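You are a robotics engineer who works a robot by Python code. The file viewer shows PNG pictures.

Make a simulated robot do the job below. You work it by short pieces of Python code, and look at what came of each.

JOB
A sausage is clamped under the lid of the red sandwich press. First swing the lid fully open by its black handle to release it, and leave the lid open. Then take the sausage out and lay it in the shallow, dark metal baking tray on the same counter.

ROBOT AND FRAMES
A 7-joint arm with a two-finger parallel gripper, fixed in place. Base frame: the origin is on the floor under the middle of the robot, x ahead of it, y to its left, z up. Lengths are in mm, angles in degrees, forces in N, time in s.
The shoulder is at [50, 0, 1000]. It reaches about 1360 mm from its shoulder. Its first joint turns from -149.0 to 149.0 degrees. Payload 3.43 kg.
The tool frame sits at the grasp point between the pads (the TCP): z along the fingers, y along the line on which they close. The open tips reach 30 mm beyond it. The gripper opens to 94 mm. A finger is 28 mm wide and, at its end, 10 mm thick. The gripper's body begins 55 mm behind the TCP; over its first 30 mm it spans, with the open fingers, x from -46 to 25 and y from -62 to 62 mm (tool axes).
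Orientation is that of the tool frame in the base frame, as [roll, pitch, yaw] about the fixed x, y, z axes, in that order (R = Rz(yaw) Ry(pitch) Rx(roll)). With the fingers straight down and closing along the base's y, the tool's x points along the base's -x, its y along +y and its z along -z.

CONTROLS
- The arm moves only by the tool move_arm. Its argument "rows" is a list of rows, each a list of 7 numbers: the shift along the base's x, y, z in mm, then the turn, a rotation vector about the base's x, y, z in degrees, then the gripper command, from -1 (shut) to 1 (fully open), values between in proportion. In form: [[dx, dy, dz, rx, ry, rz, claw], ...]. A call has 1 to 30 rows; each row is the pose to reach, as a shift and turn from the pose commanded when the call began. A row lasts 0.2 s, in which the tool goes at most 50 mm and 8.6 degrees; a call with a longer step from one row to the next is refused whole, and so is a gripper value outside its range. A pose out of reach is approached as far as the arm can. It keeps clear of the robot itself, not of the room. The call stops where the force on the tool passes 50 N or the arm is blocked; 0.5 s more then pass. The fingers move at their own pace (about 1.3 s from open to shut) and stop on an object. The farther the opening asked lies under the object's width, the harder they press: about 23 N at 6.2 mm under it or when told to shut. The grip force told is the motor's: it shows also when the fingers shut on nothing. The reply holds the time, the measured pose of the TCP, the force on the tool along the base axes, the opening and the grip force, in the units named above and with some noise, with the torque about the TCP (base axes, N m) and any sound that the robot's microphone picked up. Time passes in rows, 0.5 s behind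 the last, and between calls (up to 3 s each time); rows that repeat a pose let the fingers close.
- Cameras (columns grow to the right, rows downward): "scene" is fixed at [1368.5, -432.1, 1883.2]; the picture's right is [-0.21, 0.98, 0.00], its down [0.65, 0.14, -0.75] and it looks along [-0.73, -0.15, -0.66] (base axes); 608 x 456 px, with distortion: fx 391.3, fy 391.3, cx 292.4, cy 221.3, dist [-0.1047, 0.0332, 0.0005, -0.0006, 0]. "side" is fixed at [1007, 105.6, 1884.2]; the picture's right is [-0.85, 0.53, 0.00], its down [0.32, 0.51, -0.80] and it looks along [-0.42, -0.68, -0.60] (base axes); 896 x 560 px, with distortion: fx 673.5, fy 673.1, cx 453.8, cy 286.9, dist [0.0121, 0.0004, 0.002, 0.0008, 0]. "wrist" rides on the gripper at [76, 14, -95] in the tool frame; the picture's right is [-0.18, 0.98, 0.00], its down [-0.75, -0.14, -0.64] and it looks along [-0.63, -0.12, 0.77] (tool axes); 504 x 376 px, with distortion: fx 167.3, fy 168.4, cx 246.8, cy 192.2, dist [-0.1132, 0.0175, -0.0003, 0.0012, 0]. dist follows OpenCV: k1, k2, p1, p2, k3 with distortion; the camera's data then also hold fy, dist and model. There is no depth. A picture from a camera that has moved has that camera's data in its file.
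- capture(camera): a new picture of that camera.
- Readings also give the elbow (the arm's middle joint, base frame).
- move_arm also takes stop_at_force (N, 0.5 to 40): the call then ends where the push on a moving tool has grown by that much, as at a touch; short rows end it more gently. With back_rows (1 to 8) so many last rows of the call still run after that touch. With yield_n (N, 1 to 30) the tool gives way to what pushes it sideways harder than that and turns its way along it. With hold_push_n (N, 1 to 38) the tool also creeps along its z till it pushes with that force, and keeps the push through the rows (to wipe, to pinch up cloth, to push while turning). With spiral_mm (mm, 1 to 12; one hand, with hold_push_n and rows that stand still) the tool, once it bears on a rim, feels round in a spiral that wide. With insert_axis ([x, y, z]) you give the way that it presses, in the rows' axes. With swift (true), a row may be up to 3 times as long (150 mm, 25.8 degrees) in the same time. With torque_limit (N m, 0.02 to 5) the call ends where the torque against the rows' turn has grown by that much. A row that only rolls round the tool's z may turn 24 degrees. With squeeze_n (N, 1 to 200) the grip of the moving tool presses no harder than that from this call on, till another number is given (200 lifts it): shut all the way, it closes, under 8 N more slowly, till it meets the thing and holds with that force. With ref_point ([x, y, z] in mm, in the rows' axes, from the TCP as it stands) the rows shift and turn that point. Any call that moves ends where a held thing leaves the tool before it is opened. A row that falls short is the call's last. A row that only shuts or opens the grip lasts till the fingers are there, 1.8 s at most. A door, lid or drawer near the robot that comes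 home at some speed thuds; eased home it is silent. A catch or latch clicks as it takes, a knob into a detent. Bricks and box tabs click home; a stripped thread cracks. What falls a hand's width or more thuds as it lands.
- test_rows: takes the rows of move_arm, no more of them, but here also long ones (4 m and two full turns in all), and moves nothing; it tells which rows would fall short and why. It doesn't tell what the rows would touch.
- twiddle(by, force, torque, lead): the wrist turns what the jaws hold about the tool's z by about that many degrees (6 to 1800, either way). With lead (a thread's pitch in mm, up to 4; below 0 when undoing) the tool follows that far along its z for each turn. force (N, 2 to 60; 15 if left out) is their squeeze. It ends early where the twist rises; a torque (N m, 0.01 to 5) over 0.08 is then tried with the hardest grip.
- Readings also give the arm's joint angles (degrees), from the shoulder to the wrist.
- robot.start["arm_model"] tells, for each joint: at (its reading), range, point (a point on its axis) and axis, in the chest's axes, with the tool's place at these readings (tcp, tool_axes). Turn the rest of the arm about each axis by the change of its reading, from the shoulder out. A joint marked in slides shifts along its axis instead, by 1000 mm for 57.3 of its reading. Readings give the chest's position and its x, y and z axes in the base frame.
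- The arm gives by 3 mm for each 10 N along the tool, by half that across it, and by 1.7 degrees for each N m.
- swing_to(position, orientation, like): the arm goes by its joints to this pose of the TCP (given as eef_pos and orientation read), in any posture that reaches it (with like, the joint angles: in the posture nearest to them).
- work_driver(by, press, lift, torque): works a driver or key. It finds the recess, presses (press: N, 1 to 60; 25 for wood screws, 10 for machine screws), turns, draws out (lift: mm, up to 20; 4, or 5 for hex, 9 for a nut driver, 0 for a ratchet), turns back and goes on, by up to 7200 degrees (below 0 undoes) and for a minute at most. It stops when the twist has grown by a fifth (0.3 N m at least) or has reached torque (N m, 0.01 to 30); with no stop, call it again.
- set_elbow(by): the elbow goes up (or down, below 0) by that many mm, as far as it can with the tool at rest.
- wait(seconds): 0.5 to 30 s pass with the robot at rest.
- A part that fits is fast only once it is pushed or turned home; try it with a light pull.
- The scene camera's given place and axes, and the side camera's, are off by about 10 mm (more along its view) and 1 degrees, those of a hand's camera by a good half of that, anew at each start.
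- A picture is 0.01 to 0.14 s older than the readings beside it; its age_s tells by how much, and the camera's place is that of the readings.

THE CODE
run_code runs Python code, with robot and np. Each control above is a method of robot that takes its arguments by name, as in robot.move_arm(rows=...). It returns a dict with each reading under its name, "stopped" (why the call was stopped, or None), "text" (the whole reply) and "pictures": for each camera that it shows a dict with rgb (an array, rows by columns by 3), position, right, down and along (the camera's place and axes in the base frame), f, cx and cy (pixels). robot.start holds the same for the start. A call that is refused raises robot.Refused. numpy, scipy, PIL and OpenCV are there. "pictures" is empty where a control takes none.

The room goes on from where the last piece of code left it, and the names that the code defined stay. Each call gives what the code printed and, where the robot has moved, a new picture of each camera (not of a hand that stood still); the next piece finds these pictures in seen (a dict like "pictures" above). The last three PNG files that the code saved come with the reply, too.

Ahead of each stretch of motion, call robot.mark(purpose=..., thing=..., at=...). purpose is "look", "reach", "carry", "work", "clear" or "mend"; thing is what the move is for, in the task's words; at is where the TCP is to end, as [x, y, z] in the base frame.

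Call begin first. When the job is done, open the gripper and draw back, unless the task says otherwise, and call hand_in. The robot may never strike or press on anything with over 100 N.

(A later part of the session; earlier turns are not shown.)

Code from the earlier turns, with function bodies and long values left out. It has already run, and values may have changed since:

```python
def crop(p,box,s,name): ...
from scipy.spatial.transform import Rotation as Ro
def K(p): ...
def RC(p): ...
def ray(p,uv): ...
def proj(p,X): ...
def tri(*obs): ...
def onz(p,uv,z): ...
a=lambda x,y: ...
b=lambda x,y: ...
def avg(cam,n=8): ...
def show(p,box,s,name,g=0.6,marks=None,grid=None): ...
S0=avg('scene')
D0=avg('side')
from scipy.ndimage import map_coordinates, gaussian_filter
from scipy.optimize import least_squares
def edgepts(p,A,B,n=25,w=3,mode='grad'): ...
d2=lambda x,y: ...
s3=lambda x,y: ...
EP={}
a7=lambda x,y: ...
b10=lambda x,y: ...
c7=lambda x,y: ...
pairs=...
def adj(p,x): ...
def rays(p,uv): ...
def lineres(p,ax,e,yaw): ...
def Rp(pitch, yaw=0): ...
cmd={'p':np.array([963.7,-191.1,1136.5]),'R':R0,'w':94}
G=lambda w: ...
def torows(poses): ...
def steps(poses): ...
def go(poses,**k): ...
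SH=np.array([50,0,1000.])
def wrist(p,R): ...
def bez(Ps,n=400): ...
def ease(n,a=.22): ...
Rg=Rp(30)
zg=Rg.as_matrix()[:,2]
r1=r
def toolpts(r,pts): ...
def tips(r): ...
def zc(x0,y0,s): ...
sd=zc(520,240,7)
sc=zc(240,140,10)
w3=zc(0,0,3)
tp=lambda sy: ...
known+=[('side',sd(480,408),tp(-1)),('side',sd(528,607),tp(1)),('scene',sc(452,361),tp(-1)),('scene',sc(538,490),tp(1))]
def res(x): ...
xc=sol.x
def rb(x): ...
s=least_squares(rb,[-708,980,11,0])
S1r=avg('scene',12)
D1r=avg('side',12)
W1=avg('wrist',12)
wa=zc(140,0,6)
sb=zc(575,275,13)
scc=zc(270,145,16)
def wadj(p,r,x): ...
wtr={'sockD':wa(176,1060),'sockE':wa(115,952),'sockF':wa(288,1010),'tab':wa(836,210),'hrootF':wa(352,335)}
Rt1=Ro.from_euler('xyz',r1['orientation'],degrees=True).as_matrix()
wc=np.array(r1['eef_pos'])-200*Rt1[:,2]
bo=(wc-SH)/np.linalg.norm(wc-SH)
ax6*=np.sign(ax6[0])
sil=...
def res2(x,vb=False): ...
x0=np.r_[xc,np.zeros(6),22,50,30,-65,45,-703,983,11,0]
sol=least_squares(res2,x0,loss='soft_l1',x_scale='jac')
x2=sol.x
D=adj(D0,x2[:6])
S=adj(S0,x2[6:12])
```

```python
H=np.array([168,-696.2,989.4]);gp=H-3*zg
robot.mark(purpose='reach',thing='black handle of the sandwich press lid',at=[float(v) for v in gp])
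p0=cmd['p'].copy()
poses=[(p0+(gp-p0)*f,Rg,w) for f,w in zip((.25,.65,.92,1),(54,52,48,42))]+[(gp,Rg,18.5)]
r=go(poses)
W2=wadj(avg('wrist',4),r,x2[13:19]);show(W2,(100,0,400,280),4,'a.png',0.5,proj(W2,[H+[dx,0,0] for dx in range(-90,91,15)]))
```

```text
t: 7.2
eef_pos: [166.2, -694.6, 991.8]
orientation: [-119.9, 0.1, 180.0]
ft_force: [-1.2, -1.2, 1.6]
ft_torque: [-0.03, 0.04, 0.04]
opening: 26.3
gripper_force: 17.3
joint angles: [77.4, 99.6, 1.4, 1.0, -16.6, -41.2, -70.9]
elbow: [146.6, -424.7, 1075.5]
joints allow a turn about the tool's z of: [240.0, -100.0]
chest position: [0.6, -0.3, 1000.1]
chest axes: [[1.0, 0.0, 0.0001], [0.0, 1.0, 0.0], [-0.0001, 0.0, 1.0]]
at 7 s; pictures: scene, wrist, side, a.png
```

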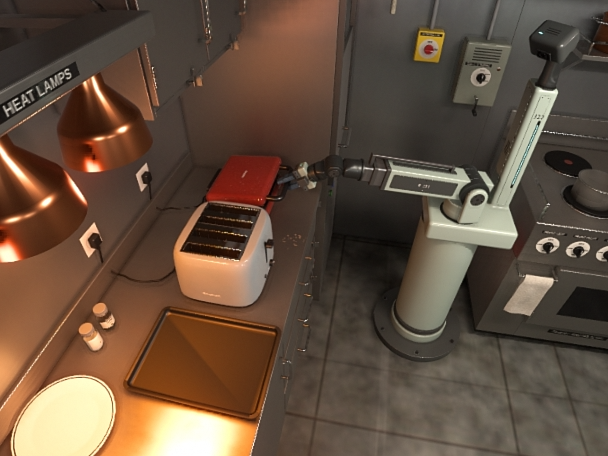

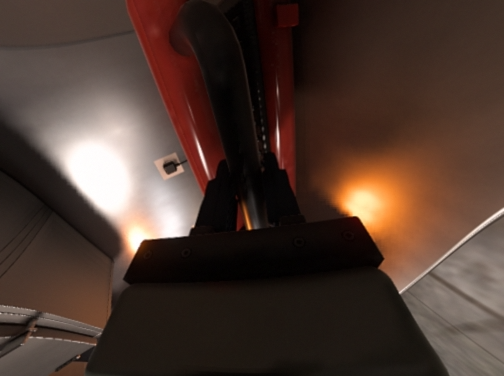

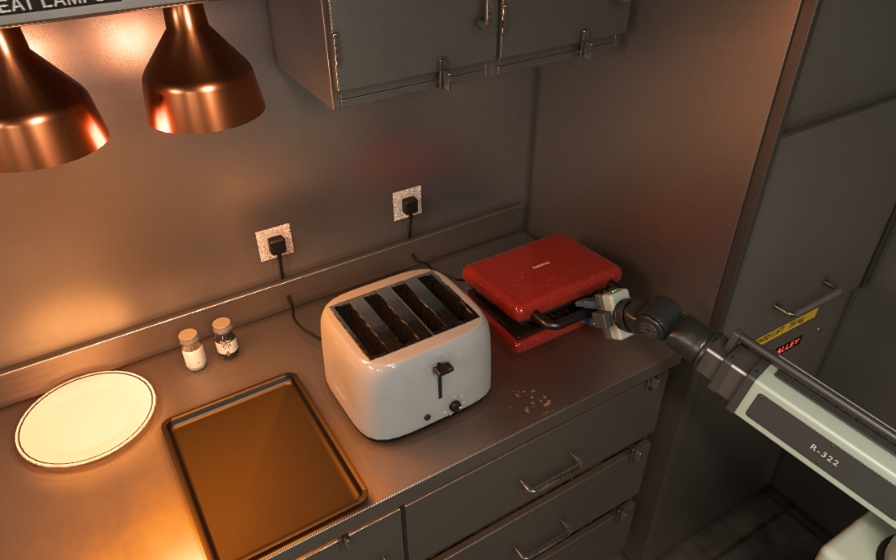

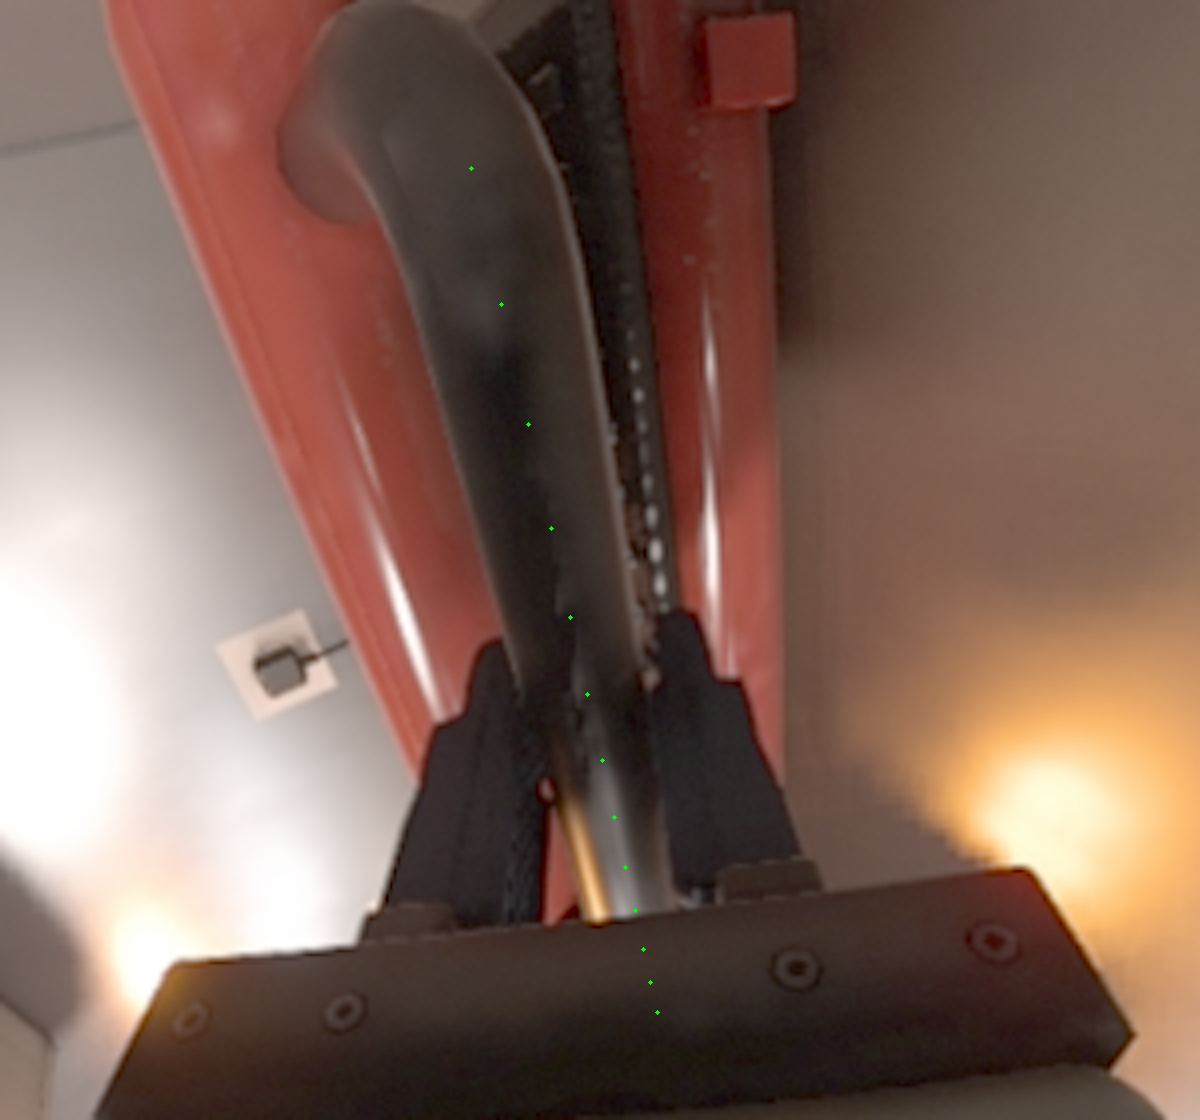

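```python
r2=robot.capture(camera='wrist');print(r2['text'])
w4=zc(100,0,4)
def fitbar(p,uvs,x0):
    def f(x):
        u=np.array([1,0,0.]);c=np.array([168,x[0],x[1]]);o_=[]
        for q,uv in uvs:
            o,d=ray(q,uv);n=np.cross(u,d);n/=np.linalg.norm(n);o_.append(abs((c-o)@n)-x[2])
        return o_
    s=least_squares(f,x0);return s.x,s.fun
W1c=wadj(W1,r1,x2[13:19])
print(fitbar(None,[(W1c,u) for c,us in sil[:2] for u in us]+[(W2,w4(*u)) for u in [(415,300),(457,460),(497,600),(588,300),(614,460),(635,600)]],[-696,989,11]))
```

```text
taken
(array([-704.2,  985.9,   11.8]), array([-0. ,  0.2, -0.5,  0.4, -0.1,  0.2,  0.1,  0.1, -0.2,  0.1,  0.1, -0. , -0. , -0.2]))
at 7 s; pictures: none, as the robot has not moved
```

```python
print({k:v for k,v in r2.items() if k!='pictures'})
W2b=avg('wrist',6)
show(W2b,(185,130,315,245),9,'a.png',0.4)
show(r['pictures']['wrist'],(185,130,315,245),9,'b.png',0.4)
```

```text
{'stopped': None, 'text': 'taken', 'taken': ''}
Traceback (most recent call last):
  File "code14", line 5, in <module>
    show(r['pictures']['wrist'],(185,130,315,245),9,'b.png',0.4)
         ~~~~~~~~~~~~~^^^^^^^^^
KeyError: 'wrist'
at 7 s; pictures: a.png
```

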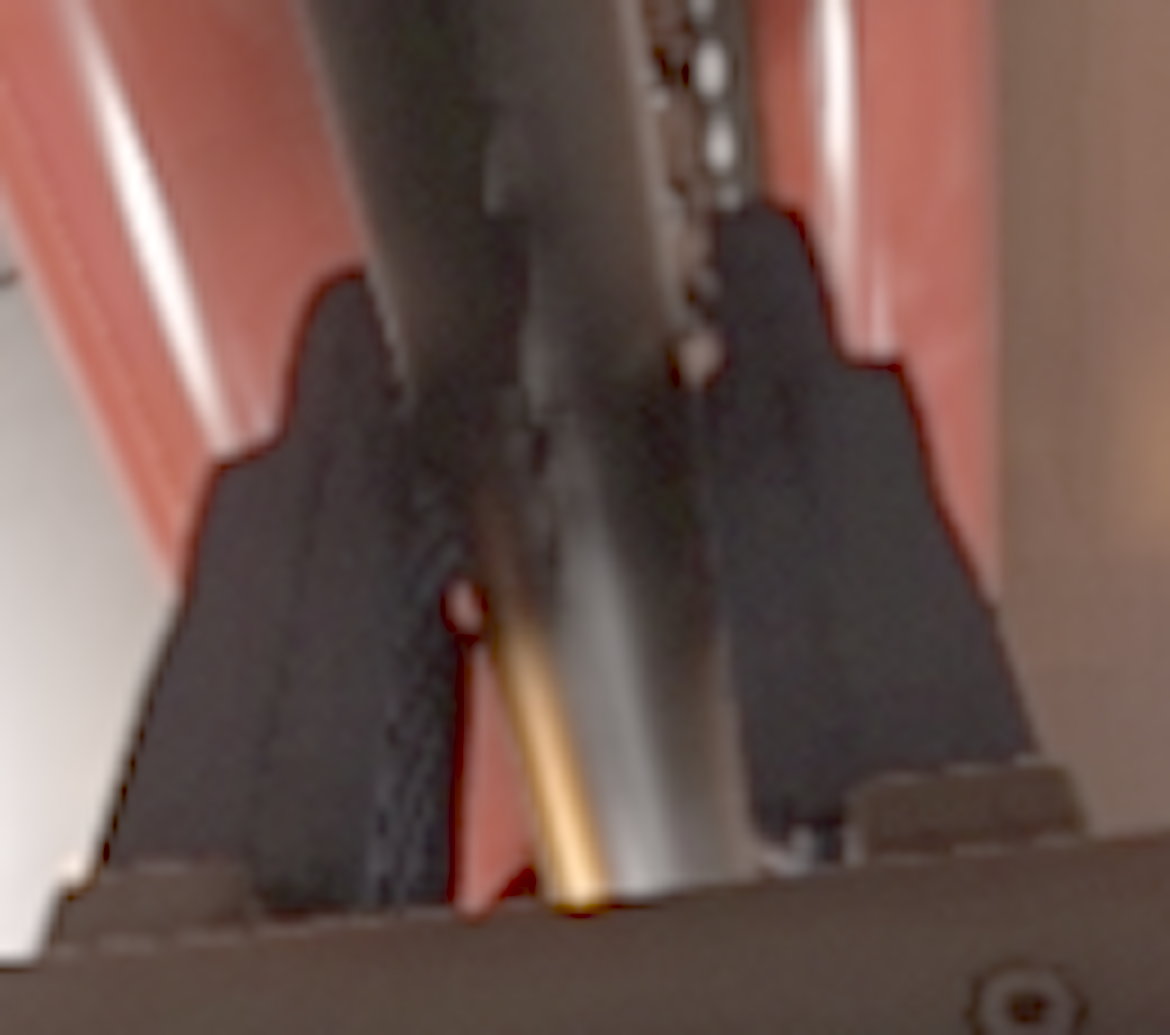

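```python
HG=np.array([168,-990,970.]);B0=np.array([168,-698,988.6])
def barat(th,HG=HG,B0=B0): return HG+Ro.from_euler('x',th,degrees=True).apply(B0-HG)
off0=Rg.inv().apply(cmd['p']-B0);print(off0)
def arcpose(th,ph,w=18.5,HG=HG,off=off0): R=Rp(ph);return (barat(th,HG)+R.apply(off),R,w)
poses=[arcpose(45*f,30+4*f) for f in ease(14,.25)]
print(steps(poses),poses[-1][0])
robot.mark(purpose='work',thing='lid of the sandwich press, swung open by its black handle',at=[float(v) for v in arcpose(103,40)[0]])
r=go(poses,squeeze_n=12);r3=r
S3=adj(avg('scene'),x2[6:12]);D3=adj(avg('side'),x2[:6]);W3=wadj(avg('wrist',6),r,x2[13:19])
bar=[barat(45)+[dx,0,0] for dx in range(-90,91,15)]
show(W3,(60,0,440,280),3,'a.png',0.5,proj(W3,bar))
show(D3,(440,150,680,370),5,'b.png',0.55,proj(D3,bar))
show(S3,(190,90,320,230),8,'c.png',0.55,proj(S3,bar))
```

```text
[ 0.   0.2 -5. ]
(np.float64(20.019446470217154), np.float64(0.3480088912628746)) [ 168.  -792.5 1192.2]
t: 10.4
eef_pos: [168.2, -794.1, 1191.6]
orientation: [-124.2, 0.1, 180.0]
ft_force: [2.3, -1.1, -5.1]
ft_torque: [0.11, 0.03, -0.02]
opening: 22.0
gripper_force: 11.1
joint angles: [79.4, 115.5, 6.1, 5.8, -10.0, -60.6, -78.9]
elbow: [150.8, -538.4, 1259.6]
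joints allow a turn about the tool's z of: [250.0, -90.0]
chest position: [0.7, -0.5, 1000.1]
chest axes: [[1.0, 0.0, -0.0001], [0.0, 1.0, 0.0002], [0.0001, -0.0002, 1.0]]
at 10 s; pictures: scene, wrist, side, a.png, b.png, c.png
```

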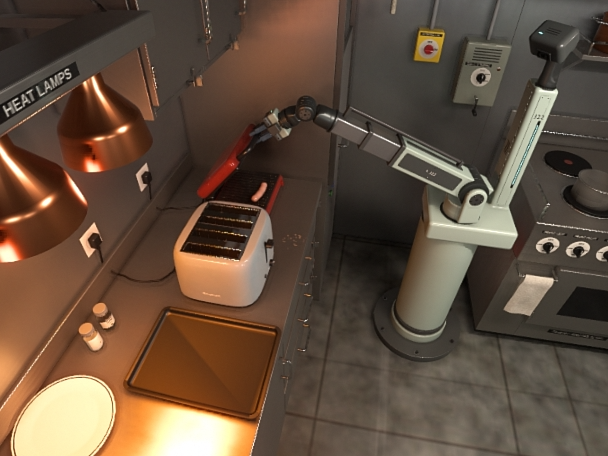

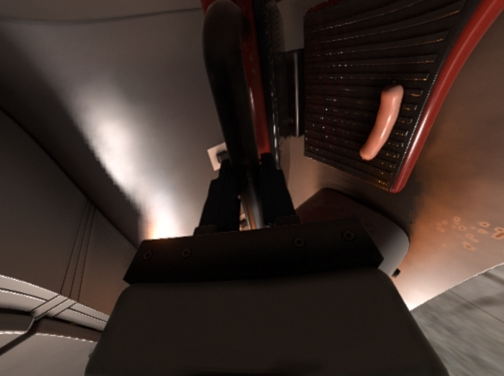

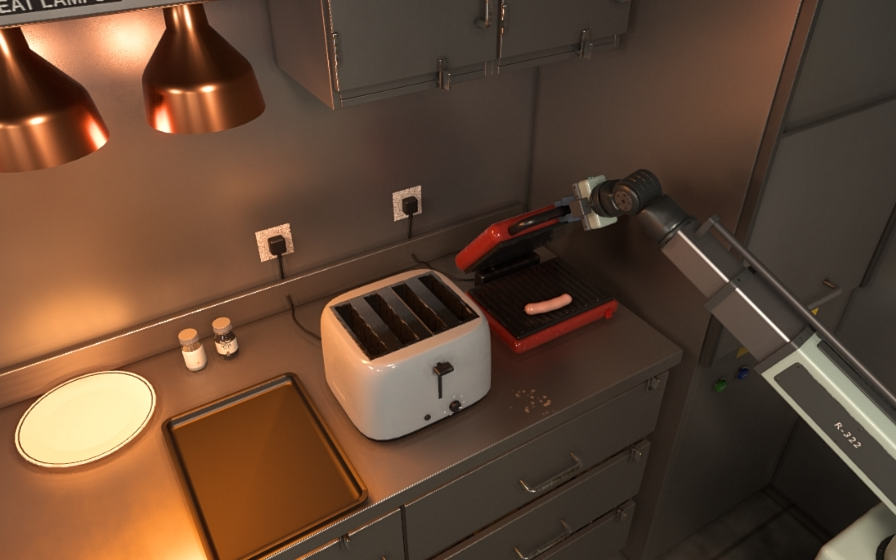

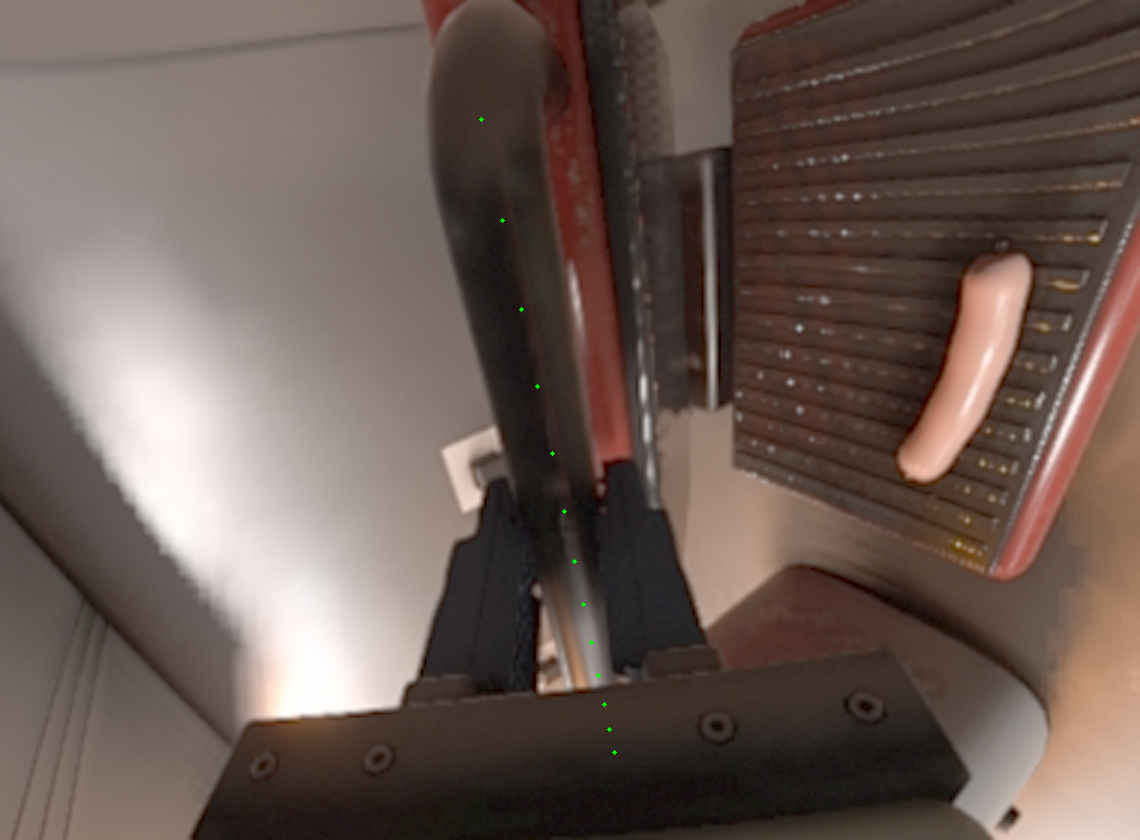

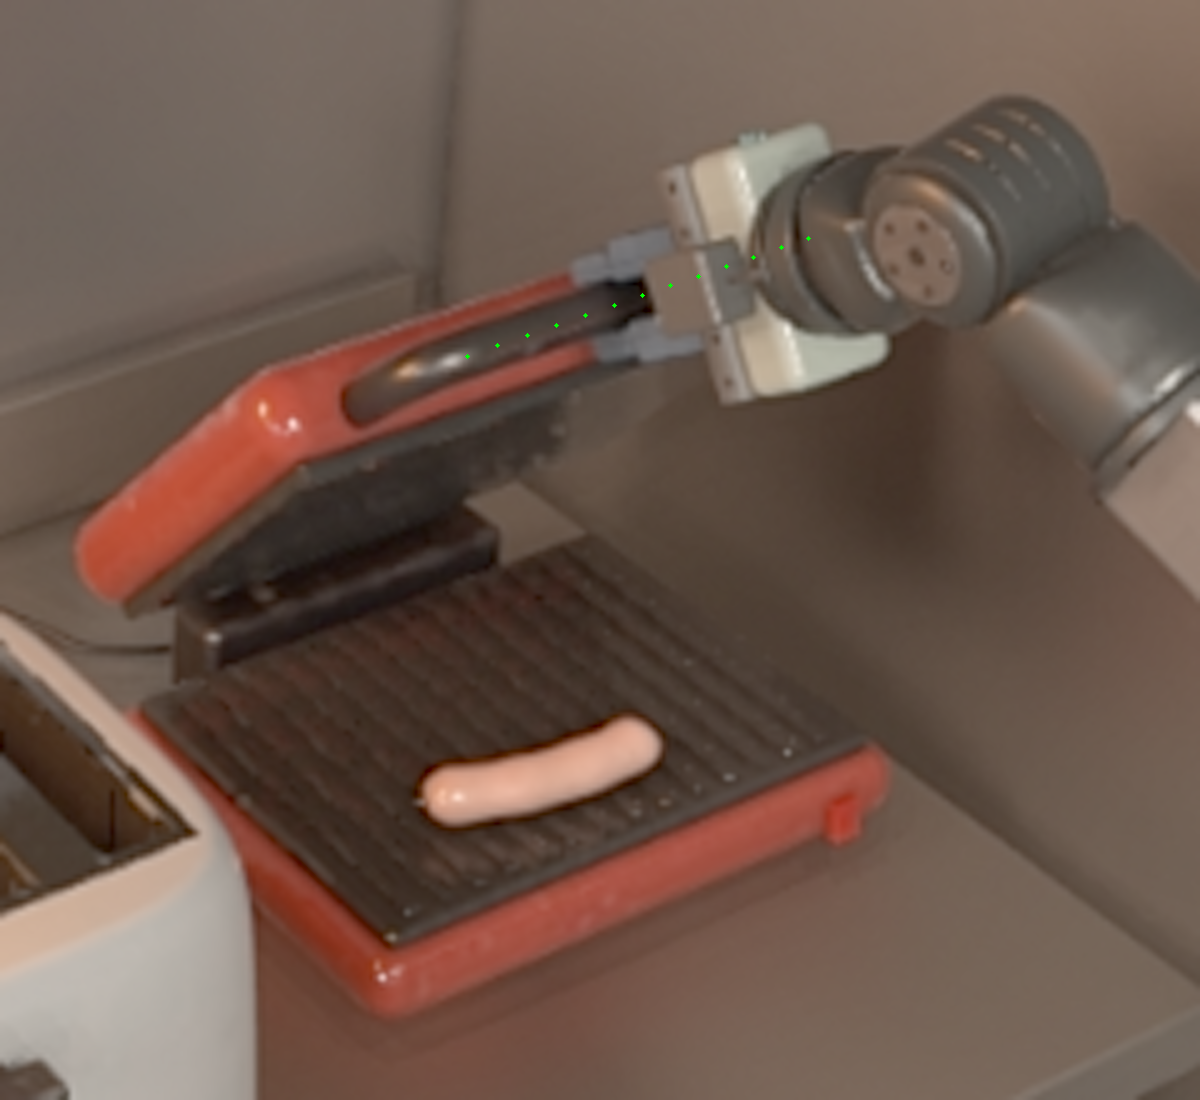

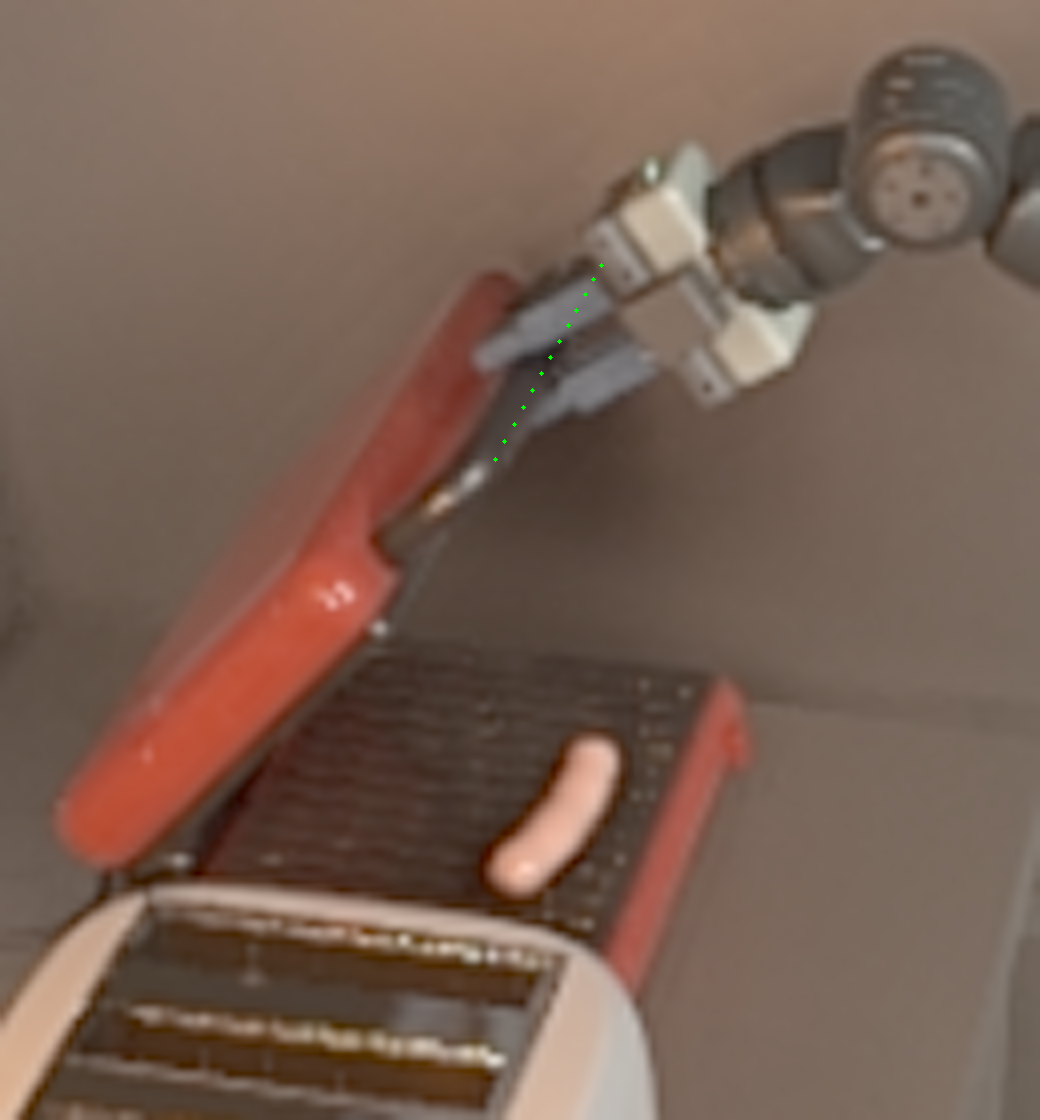

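```python
e5=zc(440,150,5);f8=zc(190,90,8);g3=zc(60,0,3)
rootN0,_=tri((D,pairs['hrootN'][0]),(S,pairs['hrootN'][1]));rootN1,e=tri((D3,e5(353,402)),(S3,f8(384,548)));print(rootN0,rootN1,e)
sp0,_=tri((D,pairs['sp4'][0]),(S,pairs['sp4'][1]))
gl0,e0=tri((D,a7(490,634)),(S,b10(714,595)));gl1,e1=tri((D3,e5(287,421)),(S3,f8(343,592)));print(gl0,gl1,e0,e1)
print('bar',fitbar(None,[(W3,g3(*u)) for u in [(460,280),(484,360),(503,440),(565,280),(577,360),(587,440)]]+[(D3,e5(*u)) for u in [(480,327),(560,298),(490,373),(570,343)]],[-800,1186,11]),barat(45))
def rh(x):
    h=np.array([168,x[0],x[1]]);Rm=Ro.from_euler('x',x[2],degrees=True);m=lambda X:h+Rm.apply(X-h)
    return np.r_[(proj(D3,m(rootN0))[0]-e5(353,402)),proj(S3,m(rootN0))[0]-f8(384,548),proj(S3,m(sp0))[0]-f8(147,755),
      (m(B0)-barat(45))@Rp(34).as_matrix()[:,1]/2,(x[:2]-HG[1:])/10]
s=least_squares(rh,[-990,970,45]);print(s.x,s.fun,barat(s.x[2],np.r_[168,s.x[:2]]))
print('hinge block',tri((D3,e5(212,637)),(W3,g3(712,403))), tri((D3,e5(497,535)),(W3,g3(716,150))))
print('plate back corners',tri((D3,e5(140,706)),(W3,g3(735,465))),tri((D3,e5(585,535)),(W3,g3(737,45))))
SA=tri((D3,e5(447,795)),(S3,f8(514,868)),(W3,g3(922,458)));SB=tri((D3,e5(633,743)),(S3,f8(594,762)),(W3,g3(998,285)));SM=tri((D3,e5(543,780)),(S3,f8(568,820)),(W3,g3(975,375)))
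print(SA,SM,SB)
```

```text
[ 273.  -752.2  989.3] [ 278.  -843.3 1151.2] [0.7, 0.7]
[ 306.  -760.7 1006.1] [ 303.2 -854.5 1144. ] [0.3, 0.3] [0.2, 0.2]
bar (array([-796.3, 1190.2,    9.1]), array([ 0.2, -0.4,  0. ,  0.2, -0. , -0.7, -0.2,  0.4,  0.7, -0.1])) [ 168.  -796.7 1189.6]
[-991.1  953.6   44.6] [ 1.2  0.2 -0.2  0.4  0.2  0.2 -0.7 -0.1 -1.6] [ 168.  -807.  1184.4]
hinge block (array([ 250.7, -980.3,  939.3]), [1.1, 1.1]) (array([  82.3, -972.7,  940. ]), [1.0, 1.0])
plate back corners (array([ 304. , -962.3,  930.7]), [1.4, 1.4]) (array([  30.6, -965.4,  926.2]), [0.4, 0.4])
(array([ 239.9, -810.1,  951.3]), [1.3, 0.5, 1.5]) (array([ 192.5, -797.4,  946.7]), [1.6, 1.5, 0.8]) (array([ 148. , -794.2,  951.9]), [1.9, 1.0, 2.0])
at 10 s; pictures: none, as the robot has not moved
```

```python
def rededge(p,poly,n=6,w=2.5):
    im=np.asarray(p['rgb'],float);g=gaussian_filter(im[...,0]-.5*(im[...,1]+im[...,2]),.6);out=[]
    for A,B in zip(poly[:-1],poly[1:]):
        A=np.array(A);B=np.array(B);t=(B-A)/np.linalg.norm(B-A);nn=np.array([-t[1],t[0]]);s=np.arange(-w,w+.01,.05)
        m=max(1,min(n,int(np.linalg.norm(B-A)/4)))
        for f in (np.arange(m)+.5)/m:
            c=A+(B-A)*f;pr=map_coordinates(g,[c[1]+s*nn[1],c[0]+s*nn[0]],order=3)
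            out.append(c+nn*s[np.argmax(abs(np.gradient(pr)))])
    return np.array(out)
E=[(D,0,rededge(D,[a7(*u) for u in [(440,695),(110,430),(88,385),(92,350),(120,322),(735,98),(770,92),(800,102),(1175,325),(1200,355),(1200,400)]])),
(S,0,rededge(S,[b10(*u) for u in [(160,585),(165,550),(400,165),(425,153),(880,165),(908,185),(917,220)]])),
(W1c,0,rededge(W1c,[wa(*u) for u in [(355,1000),(110,370),(90,130),(120,55),(200,15),(290,35),(345,100)]])),
(D3,1,rededge(D3,[e5(*u) for u in [(290,465),(125,598),(100,595),(78,560),(82,525),(255,378),(290,363),(560,277)]])),
(S3,1,rededge(S3,[f8(*u) for u in [(380,605),(130,855),(95,865),(62,840),(60,805),(110,740)]])),
(S3,1,rededge(S3,[f8(*u) for u in [(400,370),(475,280),(500,270)]]))]
RY=[(np.array(p['position']),rays(p,e),k) for p,k,e in E]
def sdist(o,d,c,Rm,hs):
    o2=Rm.T@(o-c);d2_=d@Rm;t0=-(d2_@o2);lo=t0-300;hi=t0+300
    f=lambda t:(lambda q:np.linalg.norm(np.maximum(q,0),axis=1)+np.minimum(q.max(1),0))(abs(o2+d2_*t[:,None])-hs)
    for _ in range(60):
        m1=lo+(hi-lo)/3;m2=hi-(hi-lo)/3;k=f(m1)<f(m2);hi=np.where(k,m2,hi);lo=np.where(k,lo,m1)
    return f(lo)
def rl(x):
    c=x[:3];hs=x[3:6];rho=x[6];Y=Ro.from_euler('z',x[11],degrees=True);h=np.array([c[0],x[8],x[9]]);r=[]
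    for o,d,k in RY:
        Rm=Y*Ro.from_euler('x',k*x[10],degrees=True)*Y.inv()
        r+=list((sdist(o,d,h+Rm.apply(c-h),(Rm*Y*Ro.from_euler('x',x[7],degrees=True)).as_matrix(),hs)-rho)/1.)
    return np.array(r)
s=least_squares(rl,[168,-865,990,130,95,4,19,1,-990,962,45,0],loss='soft_l1',diff_step=None,x_scale='jac');xl=s.x
print(xl,np.sqrt(np.diag(np.linalg.inv(s.jac.T@s.jac))),s.fun.std());print(s.fun)
print(barat(xl[10],np.r_[168,xl[8:10]]))
```

```text
[ 172.7 -859.5  991.8  133.    97.4    3.4   15.5    4.5 -993.1  956.4   43.4   -0.4] [0.5 0.8 0.5 1.1 1.3 1.3 1.6 0.2 1.3 1.9 0.3 0.2] 3.4644850240678666
[ -0.3  -0.    0.    0.5   0.6   0.5  -1.4  -2.1  -1.5  -0.1  -0.3  -0.3  -0.4  -0.2  -0.2  -0.8  -1.   -0.6  -0.3   0.3   0.4   0.6   0.9   0.3   0.1   0.5
   0.    0.7   0.7   0.6   0.6  -0.1  -2.   -1.2  -1.   -0.2  -0.1   0.2  -0.   -2.6  -3.4   1.    1.    0.8   0.5   0.6   0.6  -0.1   0.3   0.1   0.    0.
  -0.1   0.2   0.3   0.2  -0.1  -0.1   0.4   0.5   0.1   0.1   0.1   0.3   0.5 -18.9 -18.9 -16.7 -11.4  -5.9  -0.8   1.7   0.1  -0.3  -1.7  -0.4  -0.5  -0.1
  -0.    0.4   0.1   0.2   0.5   0.7   0.3   0.4   0.4   0.4  -0.3   0.3   0.3   0.9   1.3   1.    0.4   1.3   1.    1.5  -0.6  -7.6  -0.1  -0.5  -4.2]
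[ 168.  -801.  1182.7]
at 10 s; pictures: none, as the robot has not moved
```

```python
HG2=np.array([168,-992.5,957.]);z34=Rp(34).as_matrix()[:,2];B1=cmd['p']+10.5*z34+[0,-1,0]
def bar2(a): return HG2+Ro.from_euler('x',a-48.5,degrees=True).apply(B1-HG2)
def pose2(a,ph,dep,w=18.5): R=Rp(ph);return (bar2(a)-dep*R.as_matrix()[:,2],R,w)
poses=[pose2(48.5+(86-48.5)*f,34+7*f,10.5-3*f) for f in ease(12,.25)]
print(steps(poses),poses[0][0],poses[-1][0],wrist(*poses[-1][:2]))
r=go(poses);r4=r
S4=adj(avg('scene'),x2[6:12]);D4=adj(avg('side'),x2[:6]);W4=wadj(avg('wrist',6),r,x2[13:19])
bar=[bar2(86)+[dx,0,0] for dx in range(-90,91,15)]
show(W4,(60,0,440,280),3,'a.png',0.5,proj(W4,bar))
show(D4,(410,60,680,370),4,'b.png',0.55,proj(D4,bar))
show(S4,(170,60,320,230),7,'c.png',0.55,proj(S4,bar))
```

```text
(np.float64(20.04579364403098), np.float64(0.7096726030213021)) [ 168.  -797.5 1195.4] [ 168.  -975.5 1259.8] [ 168.  -824.5 1391. ]
t: 13.3
eef_pos: [166.4, -975.0, 1260.5]
orientation: [-131.1, 0.1, 179.9]
ft_force: [0.9, 0.5, 0.3]
ft_torque: [0.11, -0.07, -0.16]
opening: 22.0
gripper_force: 10.7
joint angles: [81.9, 115.3, 12.2, 11.9, -6.6, -66.9, -81.9]
elbow: [153.7, -735.8, 1348.7]
joints allow a turn about the tool's z of: [250.0, -90.0]
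chest position: [0.6, -0.3, 1000.1]
chest axes: [[1.0, 0.0, 0.0], [0.0, 1.0, 0.0], [0.0, 0.0, 1.0]]
at 13 s; pictures: scene, wrist, side, a.png, b.png, c.png
```

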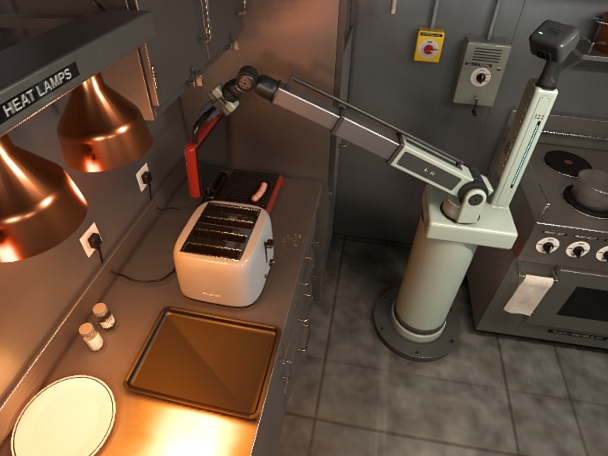

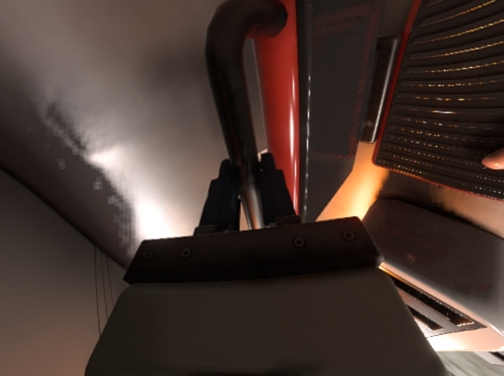

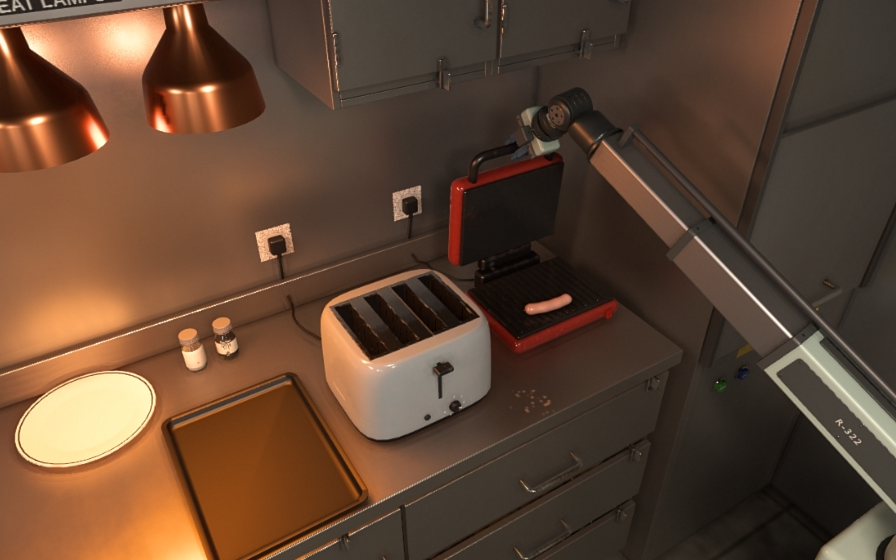

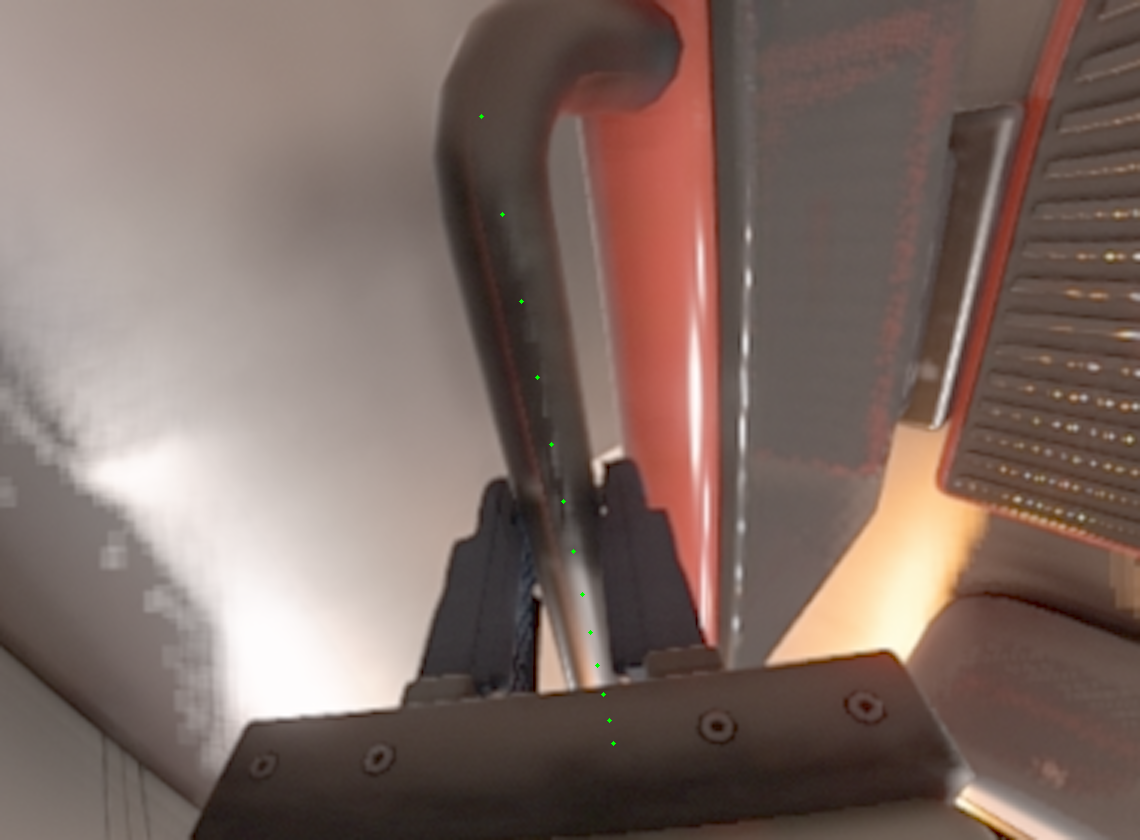

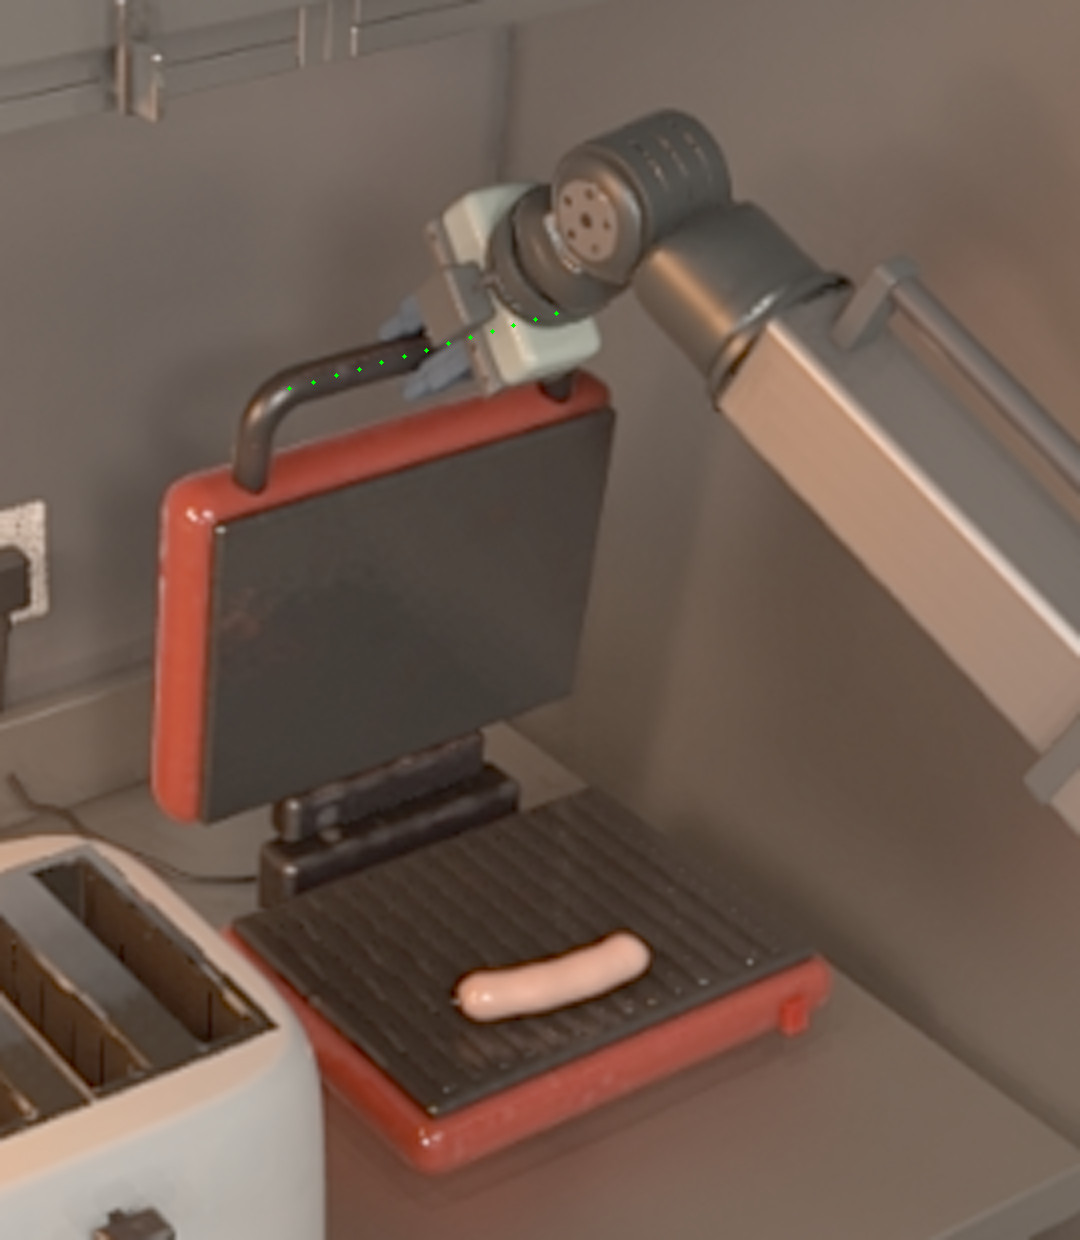

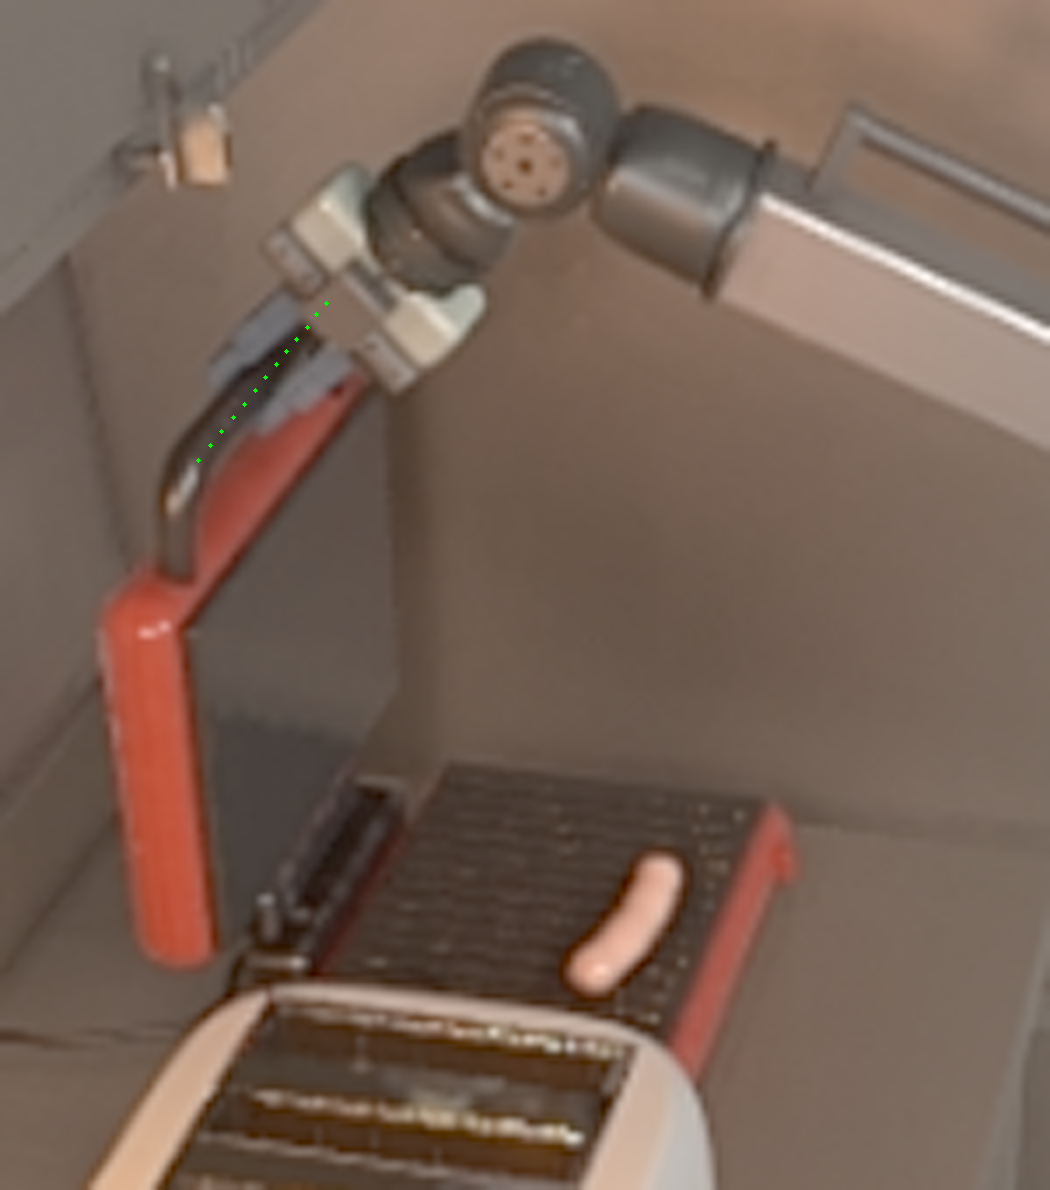

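```python
angs=np.linspace(86,120,21)[1:]
poses=[pose2(a,41+(a-86)*4/24,7.5) for a in angs]
print(steps(poses),max(wrist(*q[:2])[2] for q in poses))
r=go(poses,stop_at_force=5);r5=r
Rm=Ro.from_euler('xyz',r['orientation'],degrees=True).as_matrix();bb=np.array(r['eef_pos'])+7.5*Rm[:,2]
a5=48.5+np.degrees(np.arctan2(*(bb-HG2)[[2,1]])-np.arctan2(*(B1-HG2)[[2,1]]));print('lid angle',a5,np.linalg.norm((bb-HG2)[1:]))
S5=adj(avg('scene'),x2[6:12]);D5=adj(avg('side'),x2[:6]);W5=wadj(avg('wrist',6),r,x2[13:19])
bar=[bar2(a5)+[dx,0,0] for dx in range(-90,91,15)]
show(W5,(60,0,440,280),3,'a.png',0.5,proj(W5,bar))
show(D5,(390,60,660,370),4,'b.png',0.55,proj(D5,bar))
show(S5,(150,60,300,230),7,'c.png',0.55,proj(S5,bar))
```

```text
(np.float64(8.86818996849212), np.float64(0.2833333333333418)) 1393.2921047309603
t: 19.2
eef_pos: [167.7, -1097.2, 1238.7]
orientation: [-135.4, 0.2, 180.0]
ft_force: [-0.8, 4.0, -5.3]
ft_torque: [0.02, -0.1, 0.02]
opening: 22.0
gripper_force: 11.4
joint angles: [83.0, 111.5, 15.5, 15.2, -5.2, -67.3, -82.7]
elbow: [155.5, -867.4, 1341.9]
joints allow a turn about the tool's z of: [250.0, -90.0]
chest position: [0.6, -0.4, 1000.1]
chest axes: [[1.0, 0.0, 0.0], [0.0, 1.0, 0.0001], [0.0, -0.0001, 1.0]]
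stopped in row 16: the force on the tool changed by as much as was asked; the commanded pose now lies on the row's line, as far along as the tool got
lid angle 109.88758937481222 297.434552960377
at 19 s; pictures: scene, wrist, side, a.png, b.png, c.png
```

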